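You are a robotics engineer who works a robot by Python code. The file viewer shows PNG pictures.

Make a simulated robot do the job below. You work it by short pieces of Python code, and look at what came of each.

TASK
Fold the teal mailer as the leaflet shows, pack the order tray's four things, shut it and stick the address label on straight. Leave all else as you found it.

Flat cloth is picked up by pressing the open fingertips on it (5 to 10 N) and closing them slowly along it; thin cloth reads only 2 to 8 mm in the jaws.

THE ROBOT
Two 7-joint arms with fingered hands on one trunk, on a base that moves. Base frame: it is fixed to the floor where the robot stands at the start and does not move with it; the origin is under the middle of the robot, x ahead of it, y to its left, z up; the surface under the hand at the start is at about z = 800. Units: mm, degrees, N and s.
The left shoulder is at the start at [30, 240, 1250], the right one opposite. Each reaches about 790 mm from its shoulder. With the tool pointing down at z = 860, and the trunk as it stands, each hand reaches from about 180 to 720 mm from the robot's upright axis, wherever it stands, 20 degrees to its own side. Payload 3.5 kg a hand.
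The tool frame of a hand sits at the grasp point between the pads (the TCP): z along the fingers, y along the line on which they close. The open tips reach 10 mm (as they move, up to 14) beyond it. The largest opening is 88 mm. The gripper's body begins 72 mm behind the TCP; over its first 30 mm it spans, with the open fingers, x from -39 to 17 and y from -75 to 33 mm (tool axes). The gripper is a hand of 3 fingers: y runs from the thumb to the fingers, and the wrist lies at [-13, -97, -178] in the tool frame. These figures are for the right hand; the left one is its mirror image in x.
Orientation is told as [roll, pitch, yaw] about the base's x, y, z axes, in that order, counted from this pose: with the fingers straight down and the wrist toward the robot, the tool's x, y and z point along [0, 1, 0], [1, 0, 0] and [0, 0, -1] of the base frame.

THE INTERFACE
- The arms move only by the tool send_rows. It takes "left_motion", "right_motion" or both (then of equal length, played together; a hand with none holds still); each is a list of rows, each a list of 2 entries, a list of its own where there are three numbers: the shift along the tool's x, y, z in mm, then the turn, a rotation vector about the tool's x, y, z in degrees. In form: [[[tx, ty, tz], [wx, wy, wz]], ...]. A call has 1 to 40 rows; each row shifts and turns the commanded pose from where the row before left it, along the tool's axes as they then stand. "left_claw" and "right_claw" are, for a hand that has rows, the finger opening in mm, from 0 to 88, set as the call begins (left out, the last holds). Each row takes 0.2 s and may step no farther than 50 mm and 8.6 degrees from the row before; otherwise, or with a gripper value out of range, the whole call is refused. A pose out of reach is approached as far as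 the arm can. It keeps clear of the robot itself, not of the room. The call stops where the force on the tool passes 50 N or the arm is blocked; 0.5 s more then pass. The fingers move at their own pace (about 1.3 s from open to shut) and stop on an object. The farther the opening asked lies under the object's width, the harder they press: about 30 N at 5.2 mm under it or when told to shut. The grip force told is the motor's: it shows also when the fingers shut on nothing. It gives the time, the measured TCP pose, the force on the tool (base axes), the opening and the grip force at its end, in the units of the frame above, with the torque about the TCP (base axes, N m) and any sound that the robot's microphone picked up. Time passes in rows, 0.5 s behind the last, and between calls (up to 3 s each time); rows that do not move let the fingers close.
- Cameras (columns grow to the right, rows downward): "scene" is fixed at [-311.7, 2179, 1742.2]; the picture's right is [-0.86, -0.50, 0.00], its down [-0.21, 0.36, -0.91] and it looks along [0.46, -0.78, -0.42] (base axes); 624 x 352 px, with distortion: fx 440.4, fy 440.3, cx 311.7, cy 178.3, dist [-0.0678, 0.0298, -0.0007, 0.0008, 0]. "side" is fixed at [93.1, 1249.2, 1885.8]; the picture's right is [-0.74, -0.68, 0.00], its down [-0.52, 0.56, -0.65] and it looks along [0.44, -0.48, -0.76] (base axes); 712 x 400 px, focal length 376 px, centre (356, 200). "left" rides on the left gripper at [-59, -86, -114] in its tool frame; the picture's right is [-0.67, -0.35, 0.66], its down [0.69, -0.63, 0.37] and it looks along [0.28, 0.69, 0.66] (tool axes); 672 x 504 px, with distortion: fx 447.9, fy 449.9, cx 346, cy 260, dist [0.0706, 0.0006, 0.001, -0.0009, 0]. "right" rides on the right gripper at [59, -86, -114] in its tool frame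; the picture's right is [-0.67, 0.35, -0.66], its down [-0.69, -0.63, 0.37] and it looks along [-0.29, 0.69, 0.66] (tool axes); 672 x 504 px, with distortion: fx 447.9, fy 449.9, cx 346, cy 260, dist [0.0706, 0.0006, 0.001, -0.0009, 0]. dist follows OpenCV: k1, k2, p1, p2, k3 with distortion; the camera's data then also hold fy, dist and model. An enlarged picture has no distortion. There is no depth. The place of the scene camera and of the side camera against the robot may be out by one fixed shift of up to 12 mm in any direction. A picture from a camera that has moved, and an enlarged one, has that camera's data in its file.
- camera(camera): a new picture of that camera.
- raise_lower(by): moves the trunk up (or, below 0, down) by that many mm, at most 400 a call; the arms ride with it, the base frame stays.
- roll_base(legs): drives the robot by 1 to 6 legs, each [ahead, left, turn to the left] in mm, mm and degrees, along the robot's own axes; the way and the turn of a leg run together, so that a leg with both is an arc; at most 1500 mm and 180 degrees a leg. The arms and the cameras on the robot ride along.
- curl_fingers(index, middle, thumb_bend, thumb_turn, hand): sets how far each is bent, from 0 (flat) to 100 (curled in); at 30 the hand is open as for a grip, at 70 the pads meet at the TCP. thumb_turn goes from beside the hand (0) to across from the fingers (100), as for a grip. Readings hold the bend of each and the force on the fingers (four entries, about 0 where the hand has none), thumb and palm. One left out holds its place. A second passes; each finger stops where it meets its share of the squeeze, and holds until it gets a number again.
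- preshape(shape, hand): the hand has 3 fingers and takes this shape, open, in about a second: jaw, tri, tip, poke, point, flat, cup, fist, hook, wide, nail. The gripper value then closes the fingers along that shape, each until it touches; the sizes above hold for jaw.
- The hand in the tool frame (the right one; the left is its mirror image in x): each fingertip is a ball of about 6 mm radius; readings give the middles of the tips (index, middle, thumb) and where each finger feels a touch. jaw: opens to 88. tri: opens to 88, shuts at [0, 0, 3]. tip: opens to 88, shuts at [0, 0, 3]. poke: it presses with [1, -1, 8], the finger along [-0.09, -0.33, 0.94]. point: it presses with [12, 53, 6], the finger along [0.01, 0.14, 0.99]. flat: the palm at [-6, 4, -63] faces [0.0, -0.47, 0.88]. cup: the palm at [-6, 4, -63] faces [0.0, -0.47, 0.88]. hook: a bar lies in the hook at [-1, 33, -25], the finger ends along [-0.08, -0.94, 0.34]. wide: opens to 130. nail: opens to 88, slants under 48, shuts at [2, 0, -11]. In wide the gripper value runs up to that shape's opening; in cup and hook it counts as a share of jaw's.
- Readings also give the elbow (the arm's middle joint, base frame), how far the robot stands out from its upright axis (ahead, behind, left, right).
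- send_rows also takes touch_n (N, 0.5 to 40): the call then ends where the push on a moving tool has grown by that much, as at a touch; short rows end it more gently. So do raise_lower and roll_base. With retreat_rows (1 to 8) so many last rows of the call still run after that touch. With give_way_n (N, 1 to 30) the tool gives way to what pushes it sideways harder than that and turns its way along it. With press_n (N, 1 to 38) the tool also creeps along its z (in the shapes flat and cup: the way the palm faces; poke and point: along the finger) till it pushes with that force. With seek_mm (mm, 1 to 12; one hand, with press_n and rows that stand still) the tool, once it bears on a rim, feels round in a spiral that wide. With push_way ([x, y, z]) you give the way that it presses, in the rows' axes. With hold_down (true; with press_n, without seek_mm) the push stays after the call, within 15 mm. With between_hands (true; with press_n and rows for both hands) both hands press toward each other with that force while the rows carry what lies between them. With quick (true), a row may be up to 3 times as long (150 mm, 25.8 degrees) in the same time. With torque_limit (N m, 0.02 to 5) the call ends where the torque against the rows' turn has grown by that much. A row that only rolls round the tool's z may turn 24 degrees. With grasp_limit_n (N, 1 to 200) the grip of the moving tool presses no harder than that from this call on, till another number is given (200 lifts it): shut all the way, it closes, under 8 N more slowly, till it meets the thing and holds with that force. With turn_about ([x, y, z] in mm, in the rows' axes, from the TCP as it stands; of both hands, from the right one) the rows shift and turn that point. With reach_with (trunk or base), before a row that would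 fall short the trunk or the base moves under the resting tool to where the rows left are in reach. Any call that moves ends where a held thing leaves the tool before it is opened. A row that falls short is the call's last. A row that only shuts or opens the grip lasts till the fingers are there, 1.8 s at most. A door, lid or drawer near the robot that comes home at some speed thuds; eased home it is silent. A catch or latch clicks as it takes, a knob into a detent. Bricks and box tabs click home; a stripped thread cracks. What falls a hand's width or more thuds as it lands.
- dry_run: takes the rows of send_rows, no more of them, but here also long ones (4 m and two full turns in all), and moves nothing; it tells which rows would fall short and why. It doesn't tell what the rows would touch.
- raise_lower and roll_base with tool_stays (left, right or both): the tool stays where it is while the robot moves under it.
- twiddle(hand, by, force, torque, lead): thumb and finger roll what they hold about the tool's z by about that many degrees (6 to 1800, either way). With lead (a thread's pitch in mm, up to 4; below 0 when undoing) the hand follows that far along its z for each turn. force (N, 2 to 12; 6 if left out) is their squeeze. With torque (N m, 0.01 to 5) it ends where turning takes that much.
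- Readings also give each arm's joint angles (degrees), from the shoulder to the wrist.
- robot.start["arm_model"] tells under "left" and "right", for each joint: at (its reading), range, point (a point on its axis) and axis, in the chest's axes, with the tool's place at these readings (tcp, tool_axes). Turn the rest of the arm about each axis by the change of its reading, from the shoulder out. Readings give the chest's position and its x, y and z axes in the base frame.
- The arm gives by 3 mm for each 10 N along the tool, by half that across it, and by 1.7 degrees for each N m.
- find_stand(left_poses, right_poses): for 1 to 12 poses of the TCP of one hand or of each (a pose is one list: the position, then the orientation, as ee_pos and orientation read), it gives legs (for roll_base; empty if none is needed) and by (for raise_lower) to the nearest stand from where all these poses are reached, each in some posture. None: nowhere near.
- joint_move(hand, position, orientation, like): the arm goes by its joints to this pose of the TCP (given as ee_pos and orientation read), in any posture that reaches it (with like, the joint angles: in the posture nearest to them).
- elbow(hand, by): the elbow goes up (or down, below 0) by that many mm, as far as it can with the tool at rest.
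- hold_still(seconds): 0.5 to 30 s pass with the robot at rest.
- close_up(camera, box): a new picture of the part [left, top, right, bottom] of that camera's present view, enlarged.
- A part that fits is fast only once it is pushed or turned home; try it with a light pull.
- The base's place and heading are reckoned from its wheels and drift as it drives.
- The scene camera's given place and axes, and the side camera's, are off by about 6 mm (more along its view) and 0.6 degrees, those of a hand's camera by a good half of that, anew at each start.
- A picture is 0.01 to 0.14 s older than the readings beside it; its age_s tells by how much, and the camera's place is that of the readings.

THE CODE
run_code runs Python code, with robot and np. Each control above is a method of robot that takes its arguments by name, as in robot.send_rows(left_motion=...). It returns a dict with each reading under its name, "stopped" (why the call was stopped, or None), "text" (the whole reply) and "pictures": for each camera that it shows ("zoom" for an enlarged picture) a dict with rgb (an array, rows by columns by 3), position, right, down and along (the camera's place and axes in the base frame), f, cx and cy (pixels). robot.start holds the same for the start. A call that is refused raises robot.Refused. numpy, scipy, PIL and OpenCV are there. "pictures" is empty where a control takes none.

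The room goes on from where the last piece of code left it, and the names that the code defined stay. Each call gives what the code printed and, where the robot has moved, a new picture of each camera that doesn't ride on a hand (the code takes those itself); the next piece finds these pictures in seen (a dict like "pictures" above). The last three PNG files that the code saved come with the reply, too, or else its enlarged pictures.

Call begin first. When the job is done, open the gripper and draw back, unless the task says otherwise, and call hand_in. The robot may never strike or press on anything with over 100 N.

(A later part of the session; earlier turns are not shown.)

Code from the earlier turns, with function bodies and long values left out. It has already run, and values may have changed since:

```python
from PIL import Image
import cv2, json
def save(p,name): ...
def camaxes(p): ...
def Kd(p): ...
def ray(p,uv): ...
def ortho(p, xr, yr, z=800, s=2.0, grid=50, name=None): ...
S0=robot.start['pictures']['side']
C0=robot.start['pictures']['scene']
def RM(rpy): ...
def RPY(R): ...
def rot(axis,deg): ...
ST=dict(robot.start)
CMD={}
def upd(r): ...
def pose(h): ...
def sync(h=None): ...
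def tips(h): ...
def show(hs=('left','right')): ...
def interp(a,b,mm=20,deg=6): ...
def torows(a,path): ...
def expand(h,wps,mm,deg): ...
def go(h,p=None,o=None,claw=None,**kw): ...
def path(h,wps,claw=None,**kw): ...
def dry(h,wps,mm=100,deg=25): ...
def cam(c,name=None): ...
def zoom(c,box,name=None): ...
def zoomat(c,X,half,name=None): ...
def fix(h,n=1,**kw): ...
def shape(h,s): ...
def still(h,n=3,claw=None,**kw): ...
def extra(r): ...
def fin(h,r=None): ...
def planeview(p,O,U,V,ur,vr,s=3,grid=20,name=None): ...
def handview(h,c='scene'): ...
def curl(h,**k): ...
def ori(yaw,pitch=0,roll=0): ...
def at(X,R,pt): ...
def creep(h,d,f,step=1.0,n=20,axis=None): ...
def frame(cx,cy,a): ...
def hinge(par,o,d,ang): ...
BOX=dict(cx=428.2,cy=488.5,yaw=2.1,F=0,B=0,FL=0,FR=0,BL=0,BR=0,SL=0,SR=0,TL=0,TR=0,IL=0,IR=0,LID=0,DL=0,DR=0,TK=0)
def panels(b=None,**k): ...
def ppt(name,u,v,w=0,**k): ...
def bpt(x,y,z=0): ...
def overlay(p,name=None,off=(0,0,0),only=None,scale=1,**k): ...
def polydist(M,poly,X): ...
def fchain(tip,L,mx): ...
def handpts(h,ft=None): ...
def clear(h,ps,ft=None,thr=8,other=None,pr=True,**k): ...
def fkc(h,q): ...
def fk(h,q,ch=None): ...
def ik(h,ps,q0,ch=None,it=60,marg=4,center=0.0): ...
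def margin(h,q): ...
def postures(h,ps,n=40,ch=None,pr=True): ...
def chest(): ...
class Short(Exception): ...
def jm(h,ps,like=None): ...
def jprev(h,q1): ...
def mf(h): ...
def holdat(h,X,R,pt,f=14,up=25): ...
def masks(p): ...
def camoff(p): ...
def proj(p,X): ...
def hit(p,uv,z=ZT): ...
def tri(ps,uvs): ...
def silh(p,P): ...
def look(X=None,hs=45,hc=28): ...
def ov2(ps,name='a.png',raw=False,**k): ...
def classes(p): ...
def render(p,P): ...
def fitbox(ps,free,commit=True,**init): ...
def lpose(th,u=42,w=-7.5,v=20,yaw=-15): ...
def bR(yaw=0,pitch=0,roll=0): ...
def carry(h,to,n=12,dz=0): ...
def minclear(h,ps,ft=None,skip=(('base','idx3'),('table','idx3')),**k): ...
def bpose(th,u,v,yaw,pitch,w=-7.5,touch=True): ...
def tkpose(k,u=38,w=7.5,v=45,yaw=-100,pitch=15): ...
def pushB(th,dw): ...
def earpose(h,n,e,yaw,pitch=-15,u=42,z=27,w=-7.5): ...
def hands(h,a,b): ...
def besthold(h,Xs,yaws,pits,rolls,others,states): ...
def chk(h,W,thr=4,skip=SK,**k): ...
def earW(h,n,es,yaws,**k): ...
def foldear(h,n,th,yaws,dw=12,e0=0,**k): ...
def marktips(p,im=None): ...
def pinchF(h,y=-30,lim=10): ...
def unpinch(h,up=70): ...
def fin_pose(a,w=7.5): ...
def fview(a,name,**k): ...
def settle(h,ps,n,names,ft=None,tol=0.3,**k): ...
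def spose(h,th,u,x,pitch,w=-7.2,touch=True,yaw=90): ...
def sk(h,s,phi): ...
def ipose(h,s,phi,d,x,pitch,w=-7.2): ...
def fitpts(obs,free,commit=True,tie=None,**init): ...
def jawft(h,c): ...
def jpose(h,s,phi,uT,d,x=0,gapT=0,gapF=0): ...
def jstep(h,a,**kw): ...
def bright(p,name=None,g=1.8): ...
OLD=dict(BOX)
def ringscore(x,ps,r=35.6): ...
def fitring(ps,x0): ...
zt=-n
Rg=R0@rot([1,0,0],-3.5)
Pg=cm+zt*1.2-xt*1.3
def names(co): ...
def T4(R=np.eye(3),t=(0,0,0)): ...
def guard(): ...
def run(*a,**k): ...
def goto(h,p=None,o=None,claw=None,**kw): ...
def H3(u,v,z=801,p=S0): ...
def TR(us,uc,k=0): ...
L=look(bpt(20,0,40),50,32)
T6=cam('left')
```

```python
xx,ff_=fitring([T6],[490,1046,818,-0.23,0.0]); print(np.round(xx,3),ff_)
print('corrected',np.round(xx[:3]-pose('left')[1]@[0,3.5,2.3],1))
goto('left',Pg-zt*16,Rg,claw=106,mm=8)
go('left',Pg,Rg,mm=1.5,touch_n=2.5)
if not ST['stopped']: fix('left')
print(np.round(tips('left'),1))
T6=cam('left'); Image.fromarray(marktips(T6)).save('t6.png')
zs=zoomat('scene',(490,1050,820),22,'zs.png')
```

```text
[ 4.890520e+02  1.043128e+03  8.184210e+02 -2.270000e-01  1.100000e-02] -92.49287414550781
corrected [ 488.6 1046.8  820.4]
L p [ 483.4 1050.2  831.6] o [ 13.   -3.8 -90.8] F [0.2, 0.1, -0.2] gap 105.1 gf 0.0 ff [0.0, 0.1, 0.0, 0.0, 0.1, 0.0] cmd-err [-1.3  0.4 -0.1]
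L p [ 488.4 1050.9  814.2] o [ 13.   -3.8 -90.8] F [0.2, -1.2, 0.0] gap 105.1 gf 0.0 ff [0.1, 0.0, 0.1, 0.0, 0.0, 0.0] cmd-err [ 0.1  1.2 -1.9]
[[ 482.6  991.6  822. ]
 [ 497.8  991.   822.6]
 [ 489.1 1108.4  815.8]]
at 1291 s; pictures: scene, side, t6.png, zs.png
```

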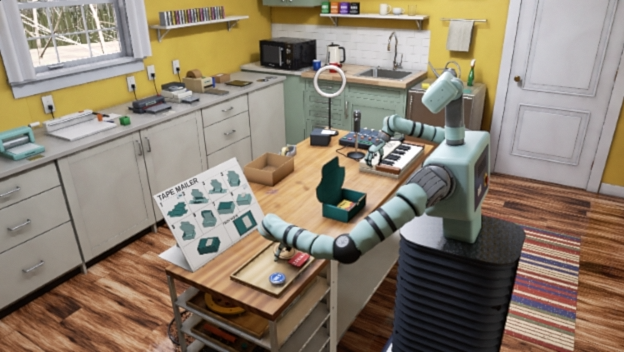

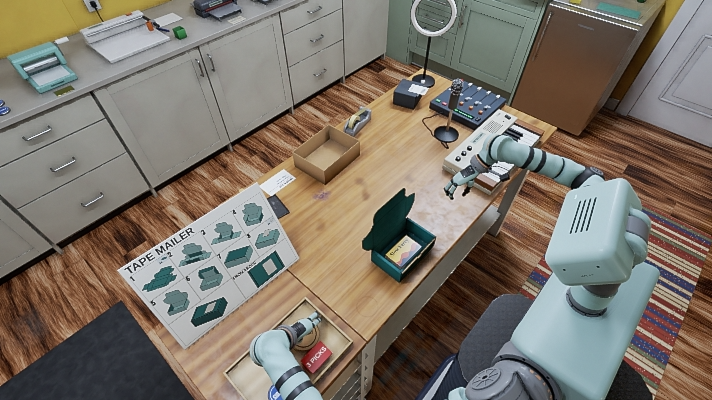

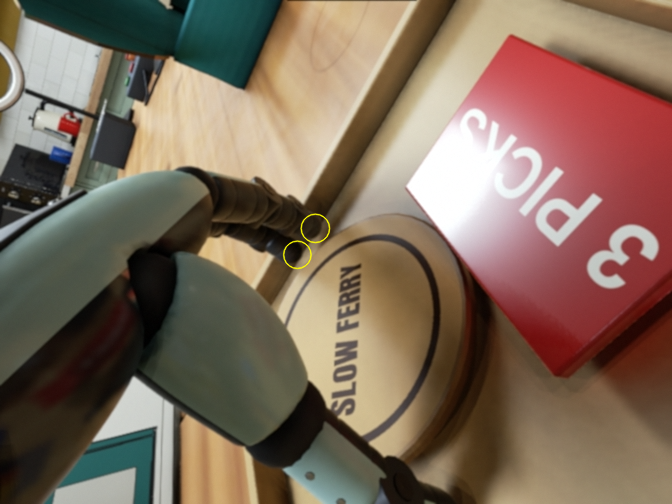

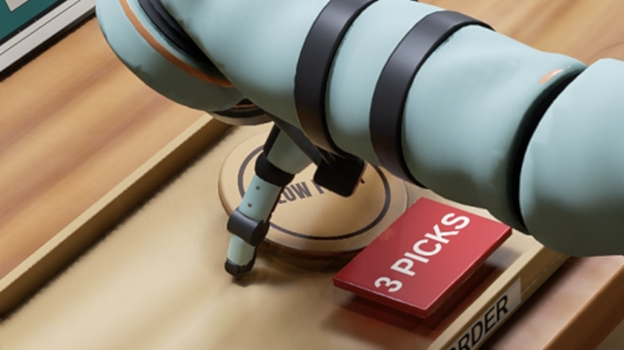

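```python
go('left',Pg+[0,-1.7,0],Rg,quiet=True)
still('left',n=8,claw=70,grasp_limit_n=6); print(mf('left'),np.round(tips('left'),1),ST['left_fingertips'])
T6=cam('left'); Image.fromarray(marktips(T6)).save('t6.png')
xx,ff_=fitring([T6],[490,1046,818,-0.23,0.0]); print(np.round(xx,3),ff_)
zs=zoomat('scene',(490,1050,820),22,'zs.png')
```

```text
L p [ 488.3 1047.3  815.8] o [ 13.   -3.8 -90.8] F [-0.6, 0.5, 1.1] gap 88.3 gf 6.1 ff [4.1, 1.9, 0.0, 0.0, 5.1, 0.0] cmd-err [-0.  -0.7 -0.3]
[-0.16 -0.13  0.73] [[ 483.5  998.   815.6]
 [ 496.7 1002.3  817.7]
 [ 488.2 1096.1  811. ]] [[-4.8, 49.2, 2.4], [8.6, 44.9, 3.1], [-1.1, -49.0, 1.3]]
[ 4.828620e+02  1.048438e+03  8.258450e+02 -2.140000e-01 -6.500000e-02] -36.963191986083984
at 1294 s; pictures: scene, side, t6.png, zs.png
```

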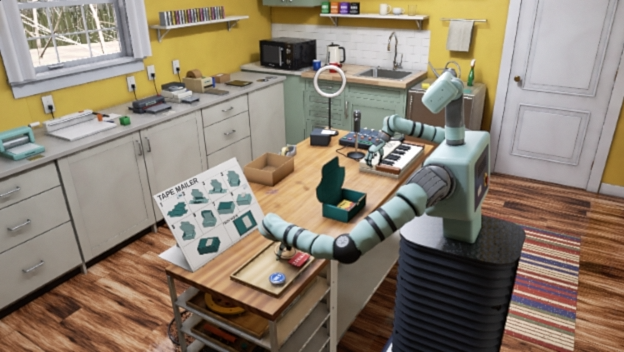

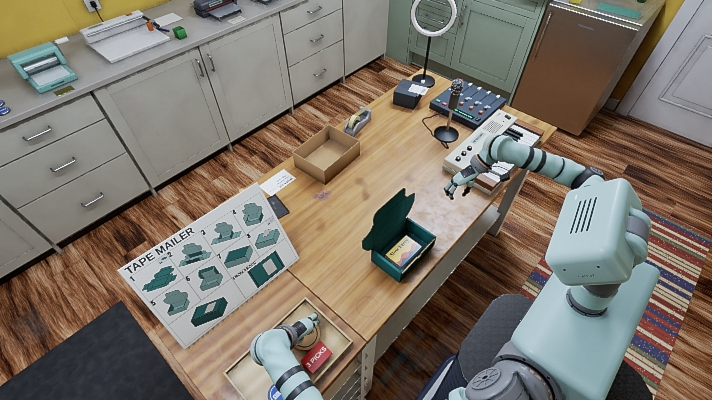

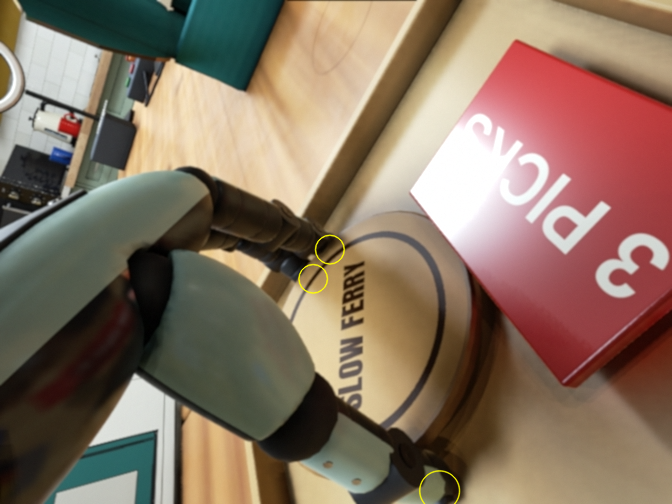

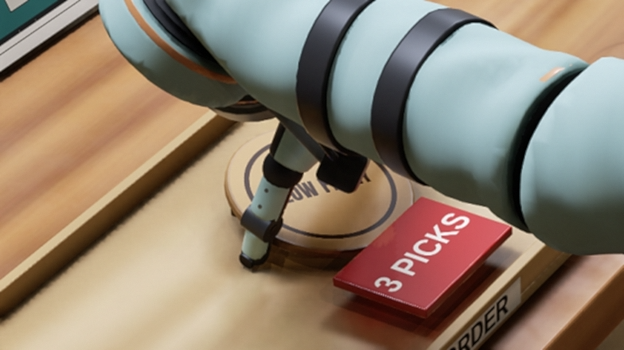

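```python
go('left',CMD['left'][0]+[4,0,15],Rg,mm=2); print(ST['left_fingertips'])
r=upd(robot.hold_still(seconds=2)); show('left'); print(ST['left_fingertips'],mf('left'))
T6=cam('left'); Image.fromarray(marktips(T6)).save('t6.png')
zs=zoomat('scene',(490,1050,830),22,'zs.png')
```

```text
L p [ 491.8 1046.3  830.5] o [ 13.   -3.8 -90.8] F [-0.7, -0.4, 0.0] gap 78.0 gf 6.6 ff [3.5, 2.2, 0.0, 0.0, 5.5, 0.0] cmd-err [-0.5 -1.7 -0.6]
[[-5.0, 47.8, 3.4], [10.9, 45.4, 2.6], [-0.2, -49.0, 0.8]]
L p [ 491.8 1046.2  830.5] o [ 13.   -3.8 -90.8] F [0.3, 0.4, -0.1] gap 77.2 gf 6.2 ff [4.0, 2.7, 0.1, 0.0, 6.3, 0.1] cmd-err [-0.5 -1.8 -0.6]
[[-5.0, 47.8, 3.4], [8.7, 44.8, 3.5], [-0.4, -50.1, 0.8]] [ 0.14 -0.06 -0.25]
at 1298 s; pictures: scene, side, t6.png, zs.png
```

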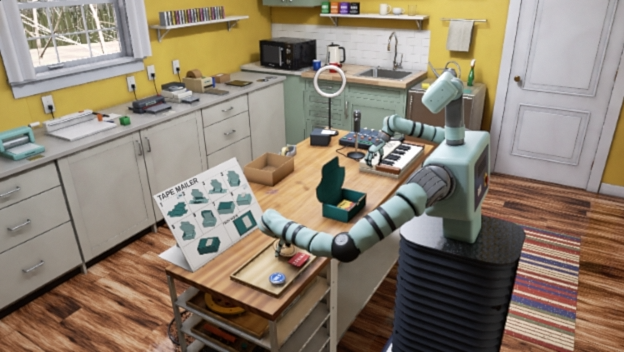

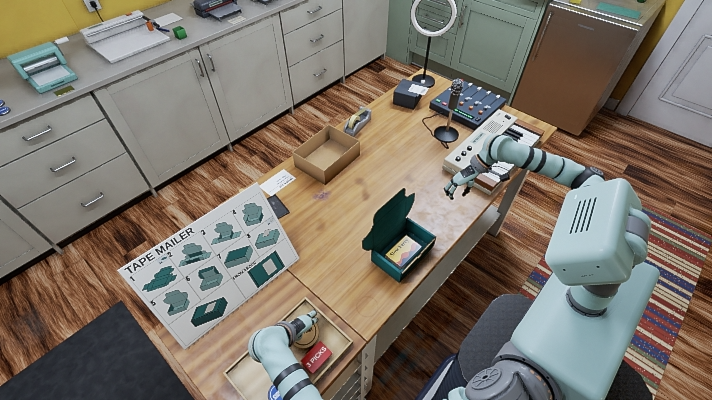

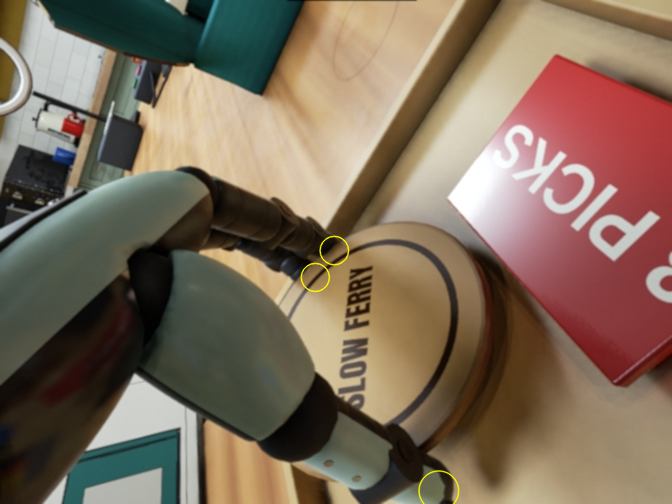

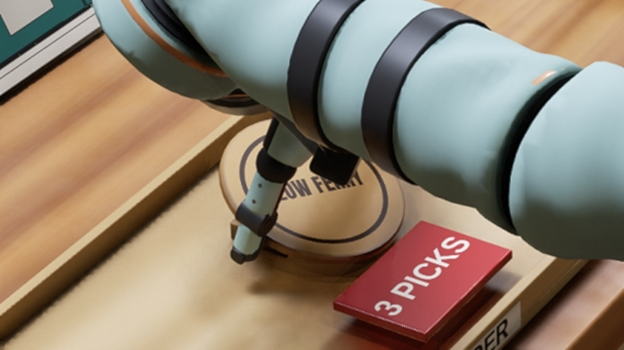

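```python
def ringfit_tool(p,h,x0):
    best=None
    for k in range(4):
        xx,ff_=fitring([p],np.array(x0)+np.random.randn(5)*[1.5,1.5,1.5,0.03,0.03])
        if best is None or ff_<best[1]: best=(xx,ff_)
    xx,ff_=best; P_,R_=pose(h); nn=np.array([xx[3],xx[4],1]); nn/=np.linalg.norm(nn)
    return R_.T@(xx[:3]-P_)-[0,3.5,2.3],R_.T@nn,ff_,xx
ct,nt,ff_,xx=ringfit_tool(T6,'left',[492,1043,834,-0.23,0.0]); print(np.round(ct,1),np.round(nt,3),ff_)
im=np.asarray(T6['rgb']).astype(np.uint8).copy()
nn=np.array([xx[3],xx[4],1]); nn/=np.linalg.norm(nn); aa=np.cross([0,1,0],nn); aa/=np.linalg.norm(aa); bb=np.cross(nn,aa)
for t_ in np.linspace(0,2*np.pi,40):
    for rr in(35.6,45):
        u=proj(T6,xx[:3]+rr*(np.cos(t_)*aa+np.sin(t_)*bb))[0]; cv2.circle(im,(int(u[0]),int(u[1])),1,(0,255,0),-1)
Image.fromarray(im).save('t6.png')
```

```text
[ -2.9  -4.7 -12. ] [-0.134  0.129 -0.983] -42.0612678527832
at 1298 s; pictures: t6.png
```

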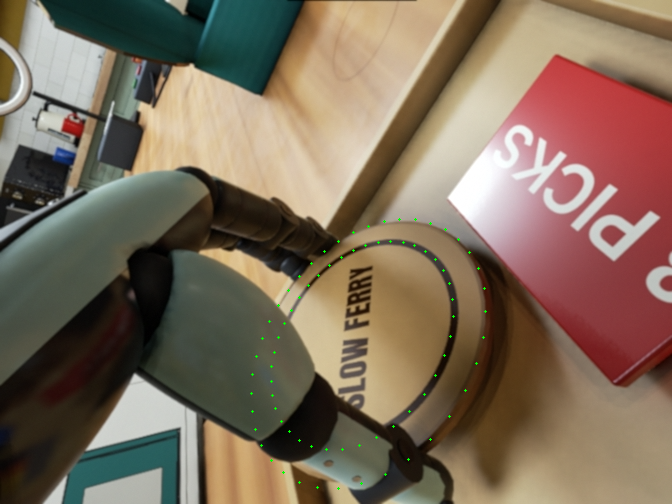

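```python
Rc=ori(-80)@rot([1,0,0],-3.5)@rot([0,1,0],0)
print(BOX['cx'],BOX['cy'])
W=[((480,1040,875),Rg),((445,960,890),Rc),((440,760,890),Rc),((444,636,890),Rc),((447,635,850),Rc),((447,635,828),Rc)]
for w in W[2:]: clear('left',(np.array(w[0],float),w[1]),thr=15)
dry('left',W)
path('left',W[:2],mm=10,deg=3); print(ST['left_fingertips'])
if ST['left_gripper_force']>4:
    path('left',W[2:3],mm=12); print(ST['left_fingertips'],ST['left_joint angles'])
B1=cam('left'); B2=cam('right'); ov2([B1,B2],'b12.png',only=['F','SL','SR','LID','base'])
```

```text
450.4 634.1999999999999
[]
[]
[]
[]
dry: every row is in reach
left fingertips at the last pose, as now bent (base frame): [[450.0, 585.0, 828.0], [464.0, 591.0, 828.0], [438.0, 683.0, 825.0]]
L p [446.6 957.7 890.6] o [ -0.3  -3.5 -80. ] F [0.1, 0.1, -0.6] gap 77.3 gf 6.1 ff [3.9, 2.8, 0.0, 0.0, 6.3, 0.0] cmd-err [ 1.6 -2.3  0.6]
[[-5.0, 47.8, 3.4], [8.7, 44.8, 3.5], [-0.4, -50.1, 0.8]]
L p [440.5 759.  892. ] o [ -0.3  -3.5 -80.1] F [-0.2, -0.1, -0.9] gap 78.8 gf 6.2 ff [2.9, 2.5, 0.0, 0.0, 5.1, 0.1] cmd-err [ 0.5 -1.   2. ]
[[-5.0, 47.8, 3.4], [9.0, 44.9, 3.9], [-0.8, -50.8, 0.9]] [57.3, 39.3, -44.7, 96.9, 100.9, -76.6, -3.5]
at 1306 s; pictures: scene, side, b12.png
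```

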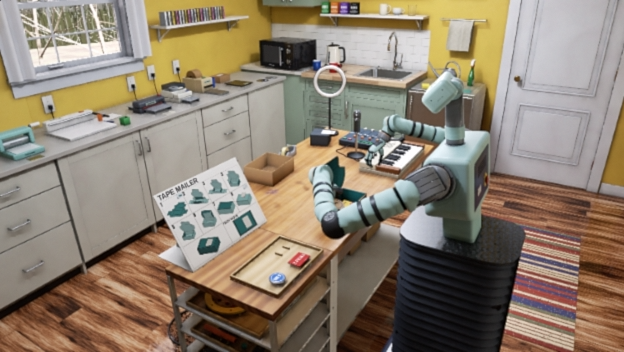

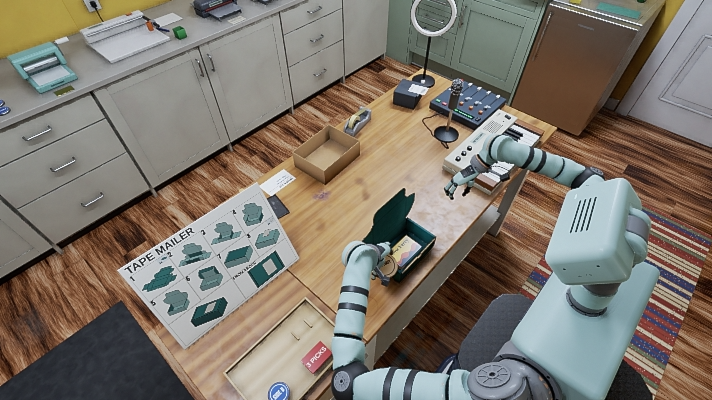

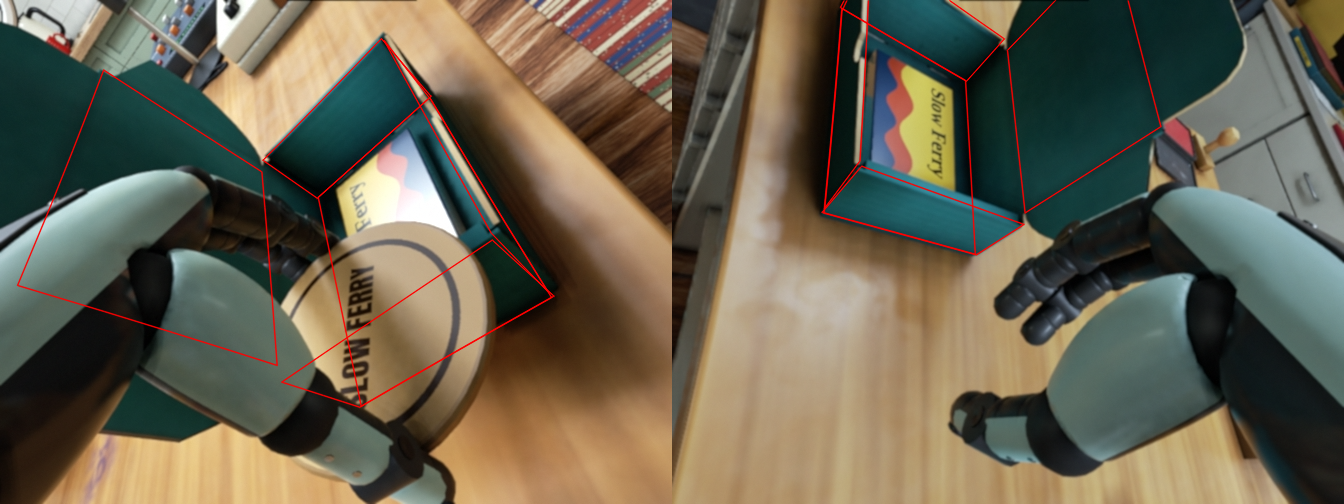

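```python
go('left',(447,635,892),Rc,mm=12); print(ST['left_fingertips'])
goto('left',(450,635,868),Rc,mm=5,touch_n=2.5)
B1=cam('left'); B2=cam('right'); ov2([B1,B2],'b12.png',raw=True)
```

```text
L p [449.3 634.6 892.6] o [ -0.3  -3.5 -80.1] F [-0.5, -0.6, 0.2] gap 85.5 gf 5.6 ff [3.0, 2.4, 0.0, 0.0, 5.1, 0.0] cmd-err [ 2.3 -0.4  0.6]
[[-5.7, 47.0, 3.0], [9.1, 45.3, 3.8], [-0.8, -50.9, 0.8]]
L p [451.1 636.2 865.7] o [  0.1  -3.7 -79.6] F [-0.8, -0.6, -0.1] gap 85.5 gf 6.1 ff [3.1, 2.6, 0.0, 0.0, 5.3, 0.0] cmd-err [ 1.1  1.2 -2.3]
at 1310 s; pictures: scene, side, b12.png
```

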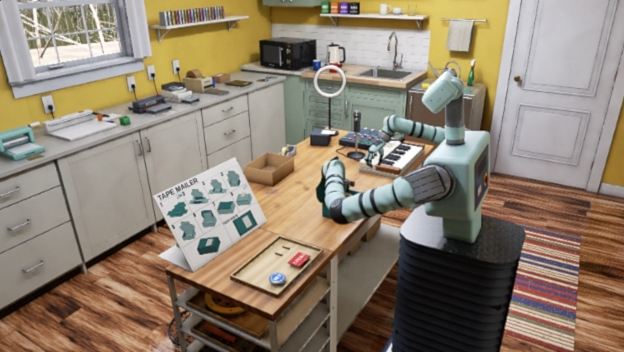

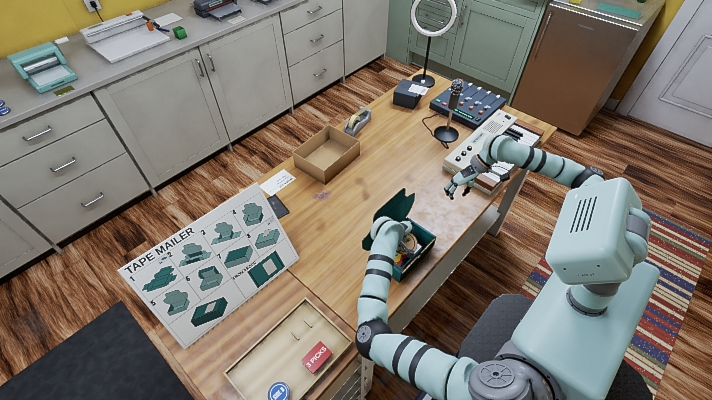

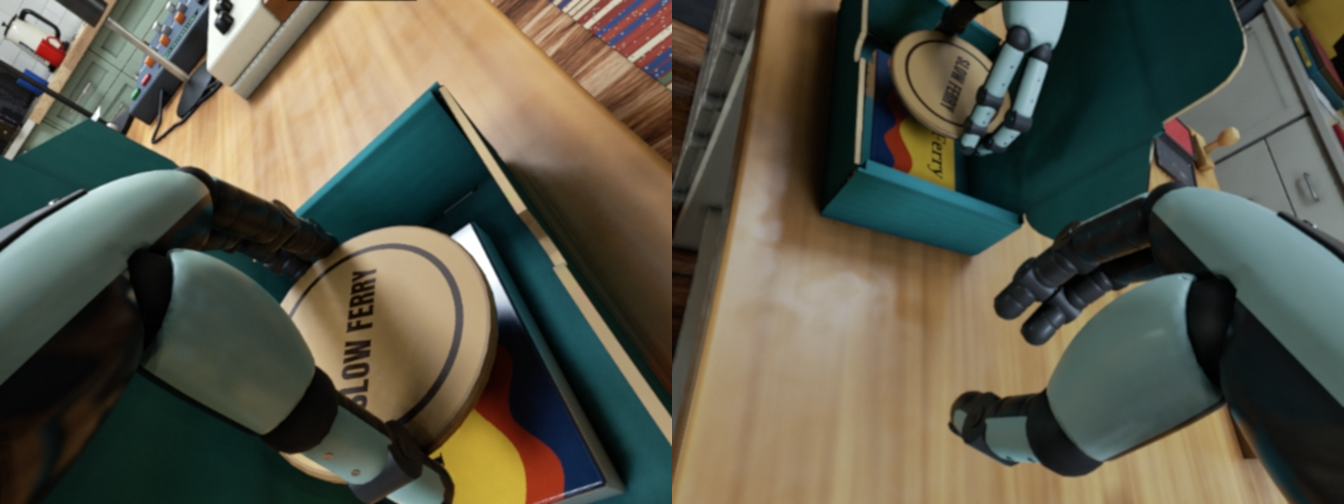

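```python
go('left',(450,635,842),Rc,mm=4,touch_n=2.5)
if not ST['stopped']: go('left',(450,635,822),Rc,mm=1.2,touch_n=1.8)
print(np.round(tips('left'),1))
B2=cam('right')
go('left',CMD['left'][0]+[0,0,0.8],quiet=True)
still('left',n=6,claw=104); print(np.round(tips('left'),1))
go('left',(449,635,885),Rc,mm=5,touch_n=4)
B1=cam('left'); B3=cam('right'); ov2([B1,B3],'b12.png',raw=True)
```

```text
L p [450.5 634.3 853.2] o [  0.2  -3.7 -79.7] F [-0.5, 0.9, 0.1] gap 75.1 gf 0.0 ff [0.0, 0.0, 0.1, 0.0, 0.0, 0.0] cmd-err [0. 0. 0.]
STOPPED stopped in row 6 (left hand): the held thing left the tool; the commanded pose is now the measured one
[[452.3 594.8 850. ]
 [466.8 595.  851.9]
 [442.9 675.6 848.1]]
L p [450.5 634.4 853.1] o [  0.2  -3.7 -79.7] F [0.0, 0.8, -0.5] gap 103.7 gf 0.0 ff [0.1, 0.0, 0.0, 0.0, 0.0, 0.1] cmd-err [ 0.   0.1 -0.9]
[[456.2 576.5 858.6]
 [470.2 579.7 857.7]
 [440.6 691.5 851.9]]
L p [448.2 636.3 884.5] o [  0.2  -3.6 -80.2] F [-1.0, 1.2, 1.0] gap 103.7 gf 0.1 ff [0.1, 0.0, 0.1, 0.0, 0.0, 0.1] cmd-err [-0.8  1.3 -0.5]
at 1316 s; pictures: scene, side, b12.png
```

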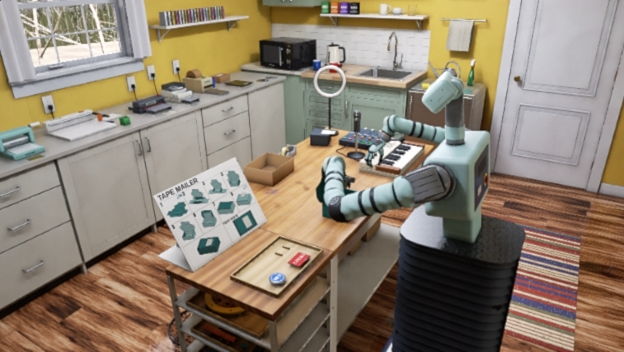

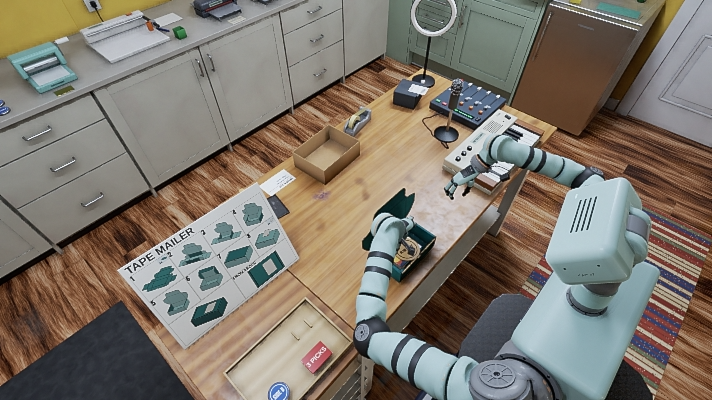

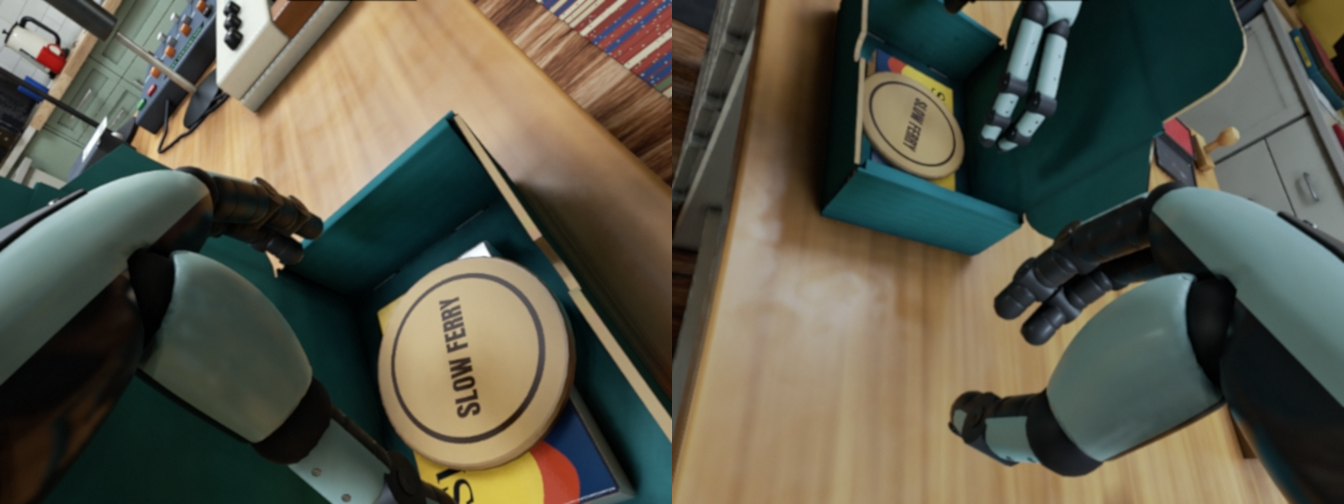

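```python
go('left',(430,700,920),Rc,mm=12,quiet=True)
goto('left',(425,745,915),ori(-75)); B1=cam('left','b1.png')
xx,ff_=fitring([B1],[445,630,824,0,0]); print(np.round(xx,3),ff_,'corr',np.round(xx[:3]-pose('left')[1]@[0,3.5,2.3],1))
xx,ff_=fitring([B3],[445,630,824,0,0]); print(np.round(xx,3),ff_)
a_=ortho(B1,(370,530),(530,740),z=826,s=4,grid=10,name='o5.png')
```

```text
L p [423.1 745.4 914.4] o [ -0.1   0.3 -74.9] F [0.2, -0.6, 0.0] gap 103.7 gf 0.1 ff [0.1, 0.0, 0.1, 0.0, 0.1, 0.1] cmd-err [-1.9  0.4 -0.6]
[ 4.26910e+02  6.59386e+02  8.58287e+02 -1.69000e-01 -2.90000e-02] -54.052391052246094 corr [426.  662.8 860.6]
[ 4.29333e+02  5.98876e+02  8.63027e+02 -3.14000e-01  3.69000e-01] -12.061613082885742
at 1319 s; pictures: scene, side, b1.png, o5.png
```

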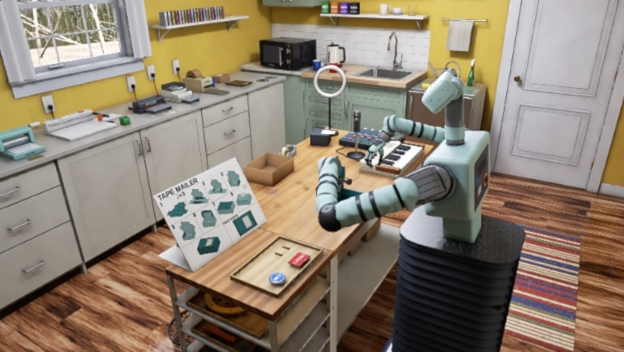

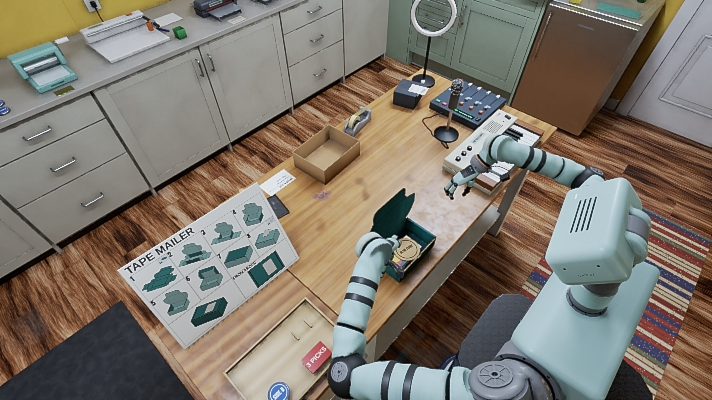

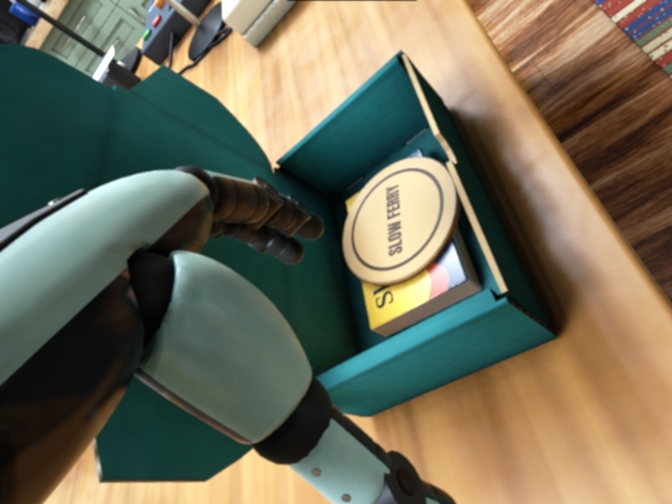

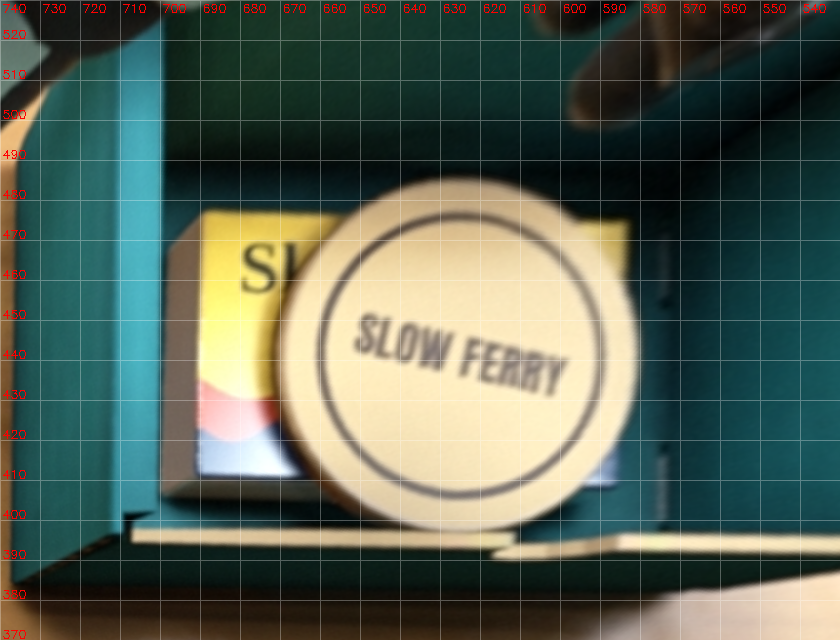

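```python
shape('left','jaw')
Rd=ori(-75)
for z_ in(880,835): clear('left',(np.array([438,630,z_*1.]),Rd),ft=jawft('left',24),thr=15)
go('left',(432,690,905),Rd,claw=24,mm=15,quiet=True)
goto('left',(436,630,880),Rd,mm=12); goto('left',(436,630,843),Rd,mm=8)
go('left',(436,630,828),Rd,mm=1.2,touch_n=2.0); still('left'); print(mf('left'),np.round(tips('left'),1))
go('left',CMD['left'][0]+[16,3,0],Rd,mm=2); still('left'); print(mf('left'))
go('left',CMD['left'][0]+[0,0,50],Rd,mm=8,quiet=True)
go('left',(430,700,920),Rd,mm=12,quiet=True)
goto('left',(425,745,915),ori(-75),claw=70); B1=cam('left','b1.png')
a_=ortho(B1,(370,530),(530,740),z=826,s=4,grid=10,name='o5.png')
```

```text
[]
[]
L p [437.4 630.2 879.6] o [ -0.1   0.1 -74.9] F [-0.6, 0.0, -0.7] gap 22.6 gf 0.0 ff [0.0, 0.0, 0.0, 0.0, 0.0, 0.0] cmd-err [ 1.4  0.2 -0.4]
L p [436.9 631.5 844.9] o [ -0.1  -0.3 -74.9] F [0.9, -0.4, -0.6] gap 22.6 gf 0.0 ff [0.1, 0.0, 0.0, 0.0, 0.0, 0.1] cmd-err [0.9 1.5 1.9]
  >> heard: click, click
L p [437.  631.8 834.9] o [ -0.1  -0.3 -74.9] F [-0.3, 0.4, 1.0] gap 23.4 gf 0.1 ff [0.0, 0.4, 0.0, 0.0, 0.7, 0.0] cmd-err [0. 0. 0.]
STOPPED stopped in row 10 (left hand): the force on the tool changed by as much as was asked; the commanded pose now lies on the row's line, as far along as the tool got
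L p [436.8 632.  834.8] o [ -0.1  -0.2 -74.9] F [0.2, 0.7, 1.4] gap 23.5 gf 0.1 ff [0.0, 0.2, 0.0, 0.0, 1.3, 0.0] cmd-err [-0.2  0.2 -0.1]
[ 0.04 -0.13  1.39] [[437.2 613.  831.1]
 [451.2 617.1 830.2]
 [431.8 650.5 832.3]]
L p [452.6 635.  836.6] o [  0.1   0.5 -74.9] F [0.6, -0.5, 0.4] gap 24.1 gf 0.0 ff [0.0, 0.0, 0.0, 0.0, 0.0, 0.0] cmd-err [-0.4  0.2  1.7]
L p [452.6 635.  836.6] o [  0.1   0.5 -74.9] F [-0.4, -0.4, -0.4] gap 24.0 gf 0.0 ff [0.1, 0.0, 0.0, 0.1, 0.0, 0.1] cmd-err [-0.4  0.2  1.7]
[-0.03 -0.01  0.08]
L p [425.6 743.  914.6] o [ -0.1   0.1 -74.7] F [0.4, 0.4, -0.2] gap 70.6 gf 0.0 ff [0.1, 0.1, 0.1, 0.1, 0.0, 0.0] cmd-err [ 0.6 -2.  -0.4]
at 1337 s; pictures: scene, side, b1.png, o5.png
```

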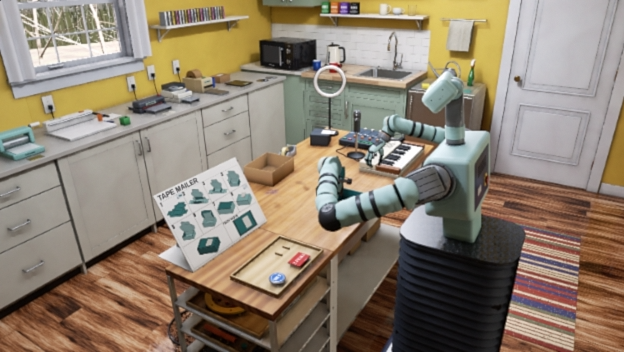

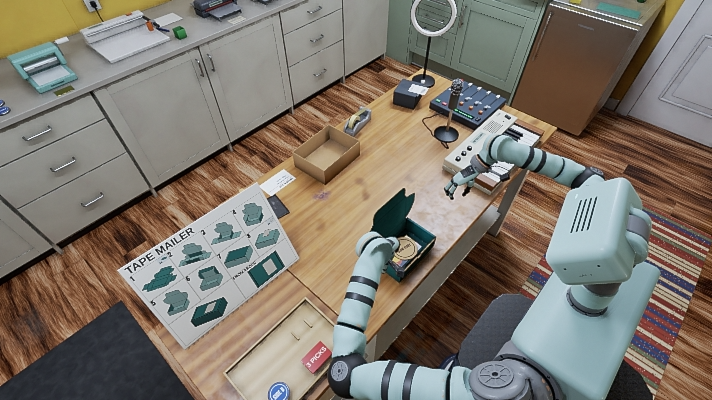

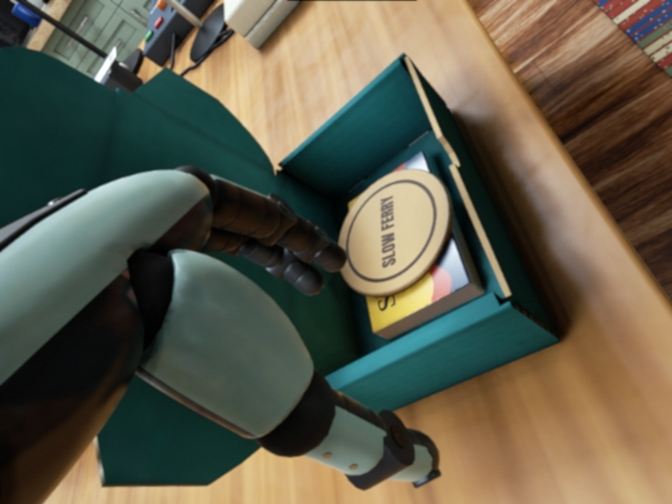

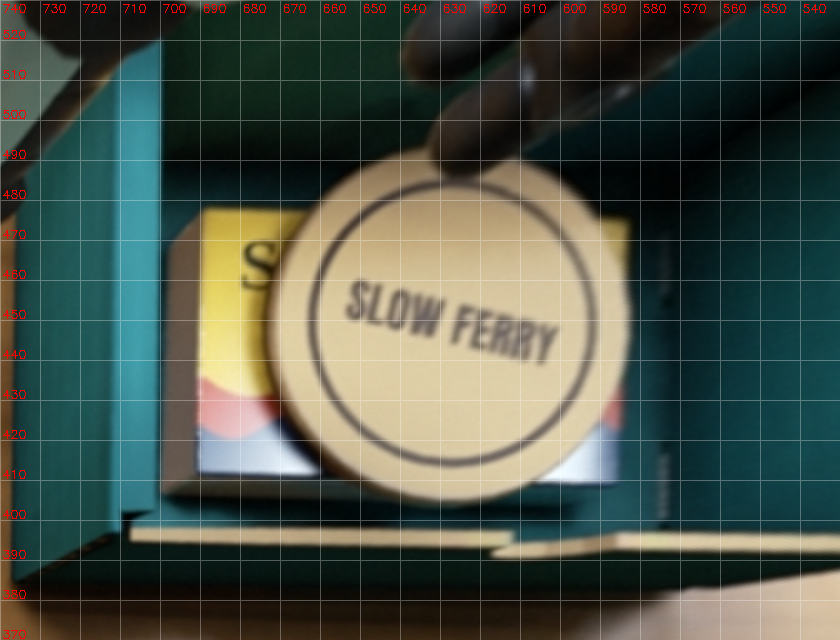

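```python
z1=zoomat('left',bpt(0,-86,3),55); z2=zoomat('right',bpt(0,86,3),55)
Image.fromarray(np.hstack([bright(z) if not isinstance(bright(z),dict) else bright(z)['rgb'] for z in(z1,z2)]).astype(np.uint8)).save('tabs.png')
```

```text
at 1337 s; pictures: tabs.png
```

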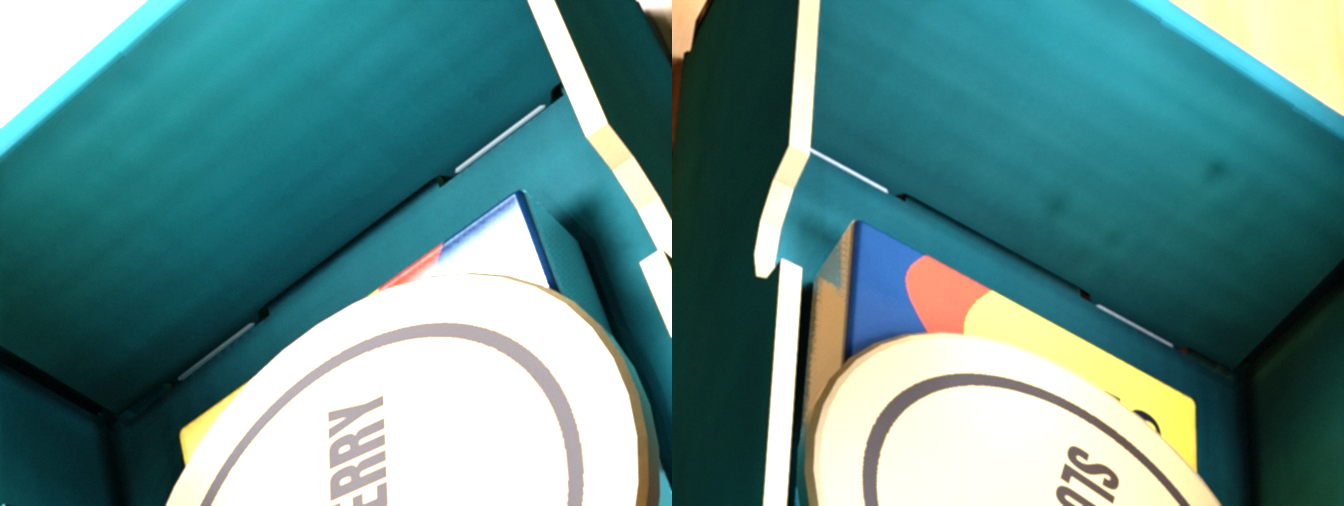

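```python
go('left',(420,900,930),ori(-40),mm=20,quiet=True)
goto('left',(400,1110,900),ori(-60),claw=58); T7=cam('left')
goto('left',(413,1069,850),ori(0)); print(ST['left_joint angles'],ST['left_fingertips'])
T8=cam('left'); Image.fromarray(marktips(T8)).save('t8.png')
a_=ortho(T7,(350,480),(1000,1140),z=820,s=5,grid=10); b_=ortho(T8,(350,480),(1000,1140),z=820,s=5,grid=10)
Image.fromarray(np.hstack([a_,b_])).save('o5.png')
zs=zoomat('scene',(413,1069,820),20,'zs.png')
```

```text
L p [ 400.2 1111.4  897.8] o [  0.1   0.2 -60.2] F [0.0, -0.2, 0.3] gap 58.0 gf 0.1 ff [0.0, 0.1, 0.0, 0.1, 0.0, 0.0] cmd-err [ 0.2  1.4 -2.2]
L p [ 414.4 1071.4  847. ] o [-0.3  0.   0.2] F [0.5, -1.0, 0.6] gap 58.0 gf 0.1 ff [0.1, 0.0, 0.0, 0.1, 0.1, 0.0] cmd-err [ 1.4  2.4 -3. ]
[19.6, 75.7, -26.6, 118.5, 60.7, -67.0, 69.1] [[-5.0, 34.9, 4.1], [9.1, 35.2, 3.3], [0.1, -34.9, 2.7]]
at 1346 s; pictures: scene, side, t8.png, o5.png, zs.png
```

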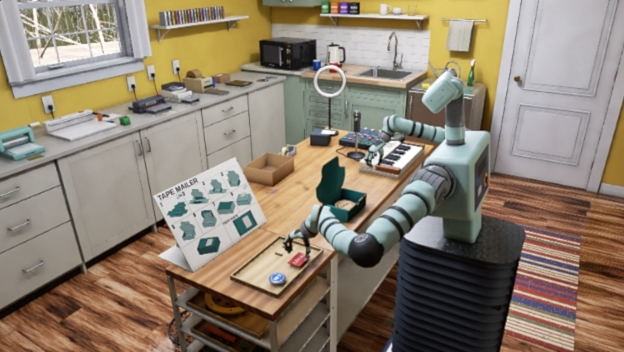

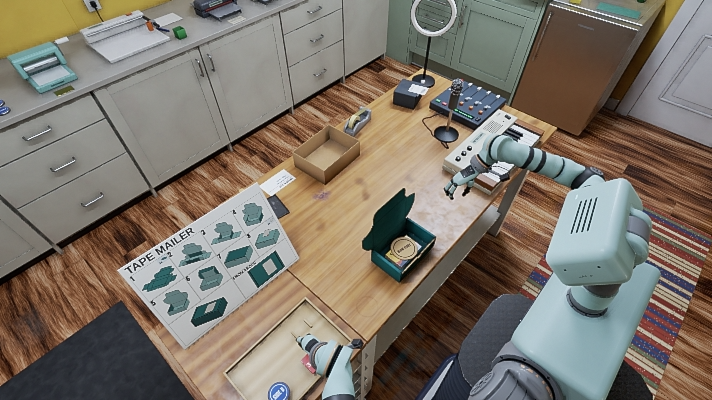

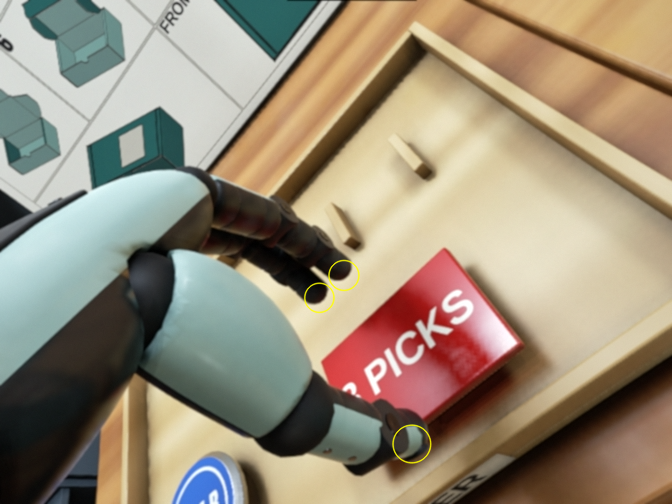

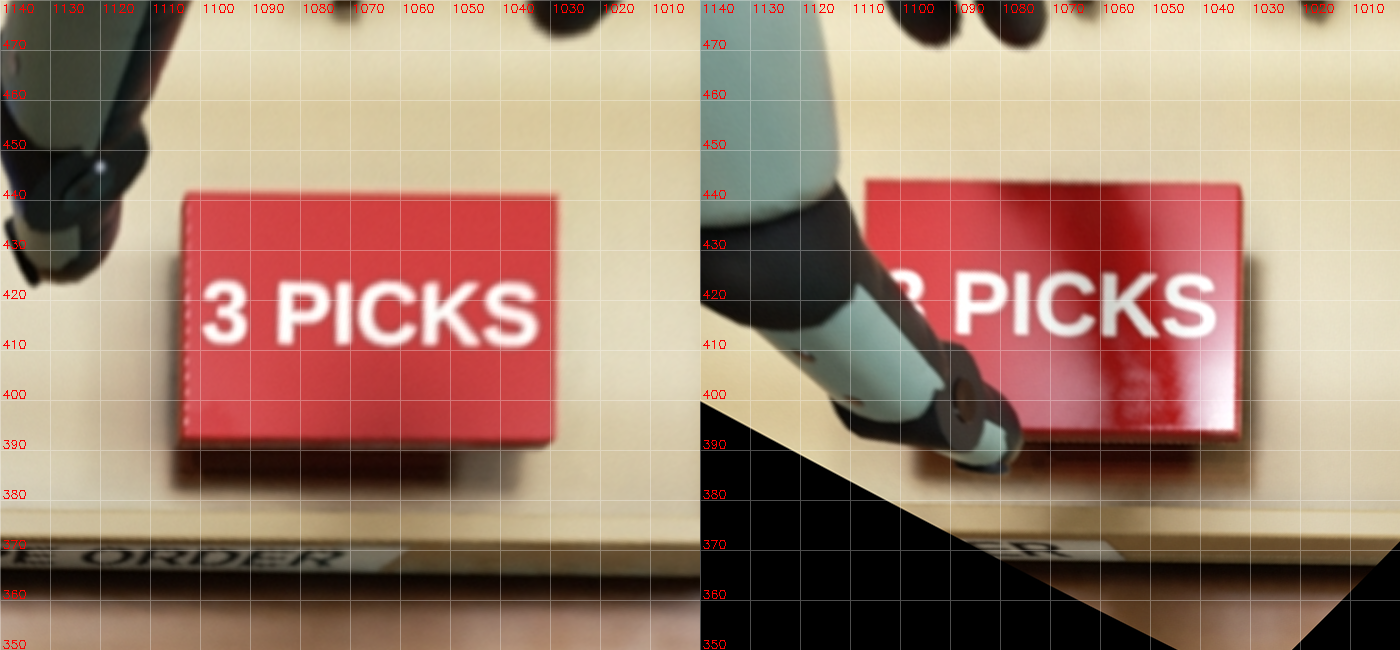

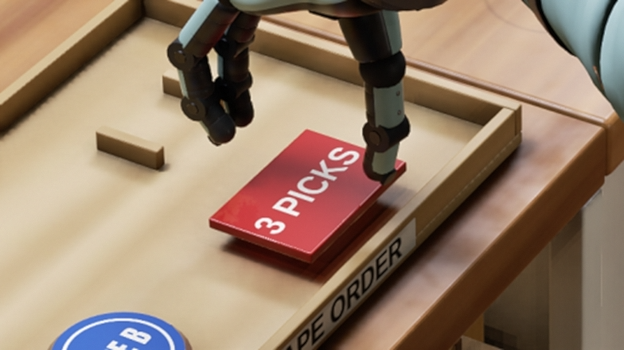

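```python
goto('left',(415.5,1068.5,836),ori(0),mm=5); fix('left'); show('left')
go('left',(415.5,1068.5,817.5),ori(0),mm=1.5,touch_n=2.0)
if not ST['stopped']:
    fix('left'); print(np.round(tips('left'),1))
    still('left',n=8,claw=25,grasp_limit_n=7); print(mf('left'),np.round(tips('left'),1),ST['left_fingertips'])
T8=cam('left'); Image.fromarray(marktips(T8)).save('t8.png')
zs=zoomat('scene',(413,1069,820),20,'zs.png')
```

```text
L p [ 416.  1067.3  837. ] o [-0.2  0.  -0.3] F [0.0, -0.5, 0.2] gap 58.0 gf 0.0 ff [0.1, 0.1, 0.0, 0.0, 0.1, 0.0] cmd-err [ 0.5 -1.2  1. ]
L p [ 414.6 1068.1  835.2] o [0.4 0.  0. ] F [0.0, 0.9, 0.6] gap 58.0 gf 0.1 ff [0.1, 0.0, 0.0, 0.1, 0.1, 0.0] cmd-err [-0.9 -0.4 -0.8]
L p [ 415.3 1069.3  827.1] o [0.4 0.  0. ] F [0.7, -1.0, 1.5] gap 58.9 gf 0.0 ff [0.0, 0.1, 0.0, 0.1, 1.5, 0.0] cmd-err [0. 0. 0.]
STOPPED stopped in row 8 (left hand): the force on the tool changed by as much as was asked; the commanded pose now lies on the row's line, as far along as the tool got
at 1351 s; pictures: scene, side, t8.png, zs.png
```

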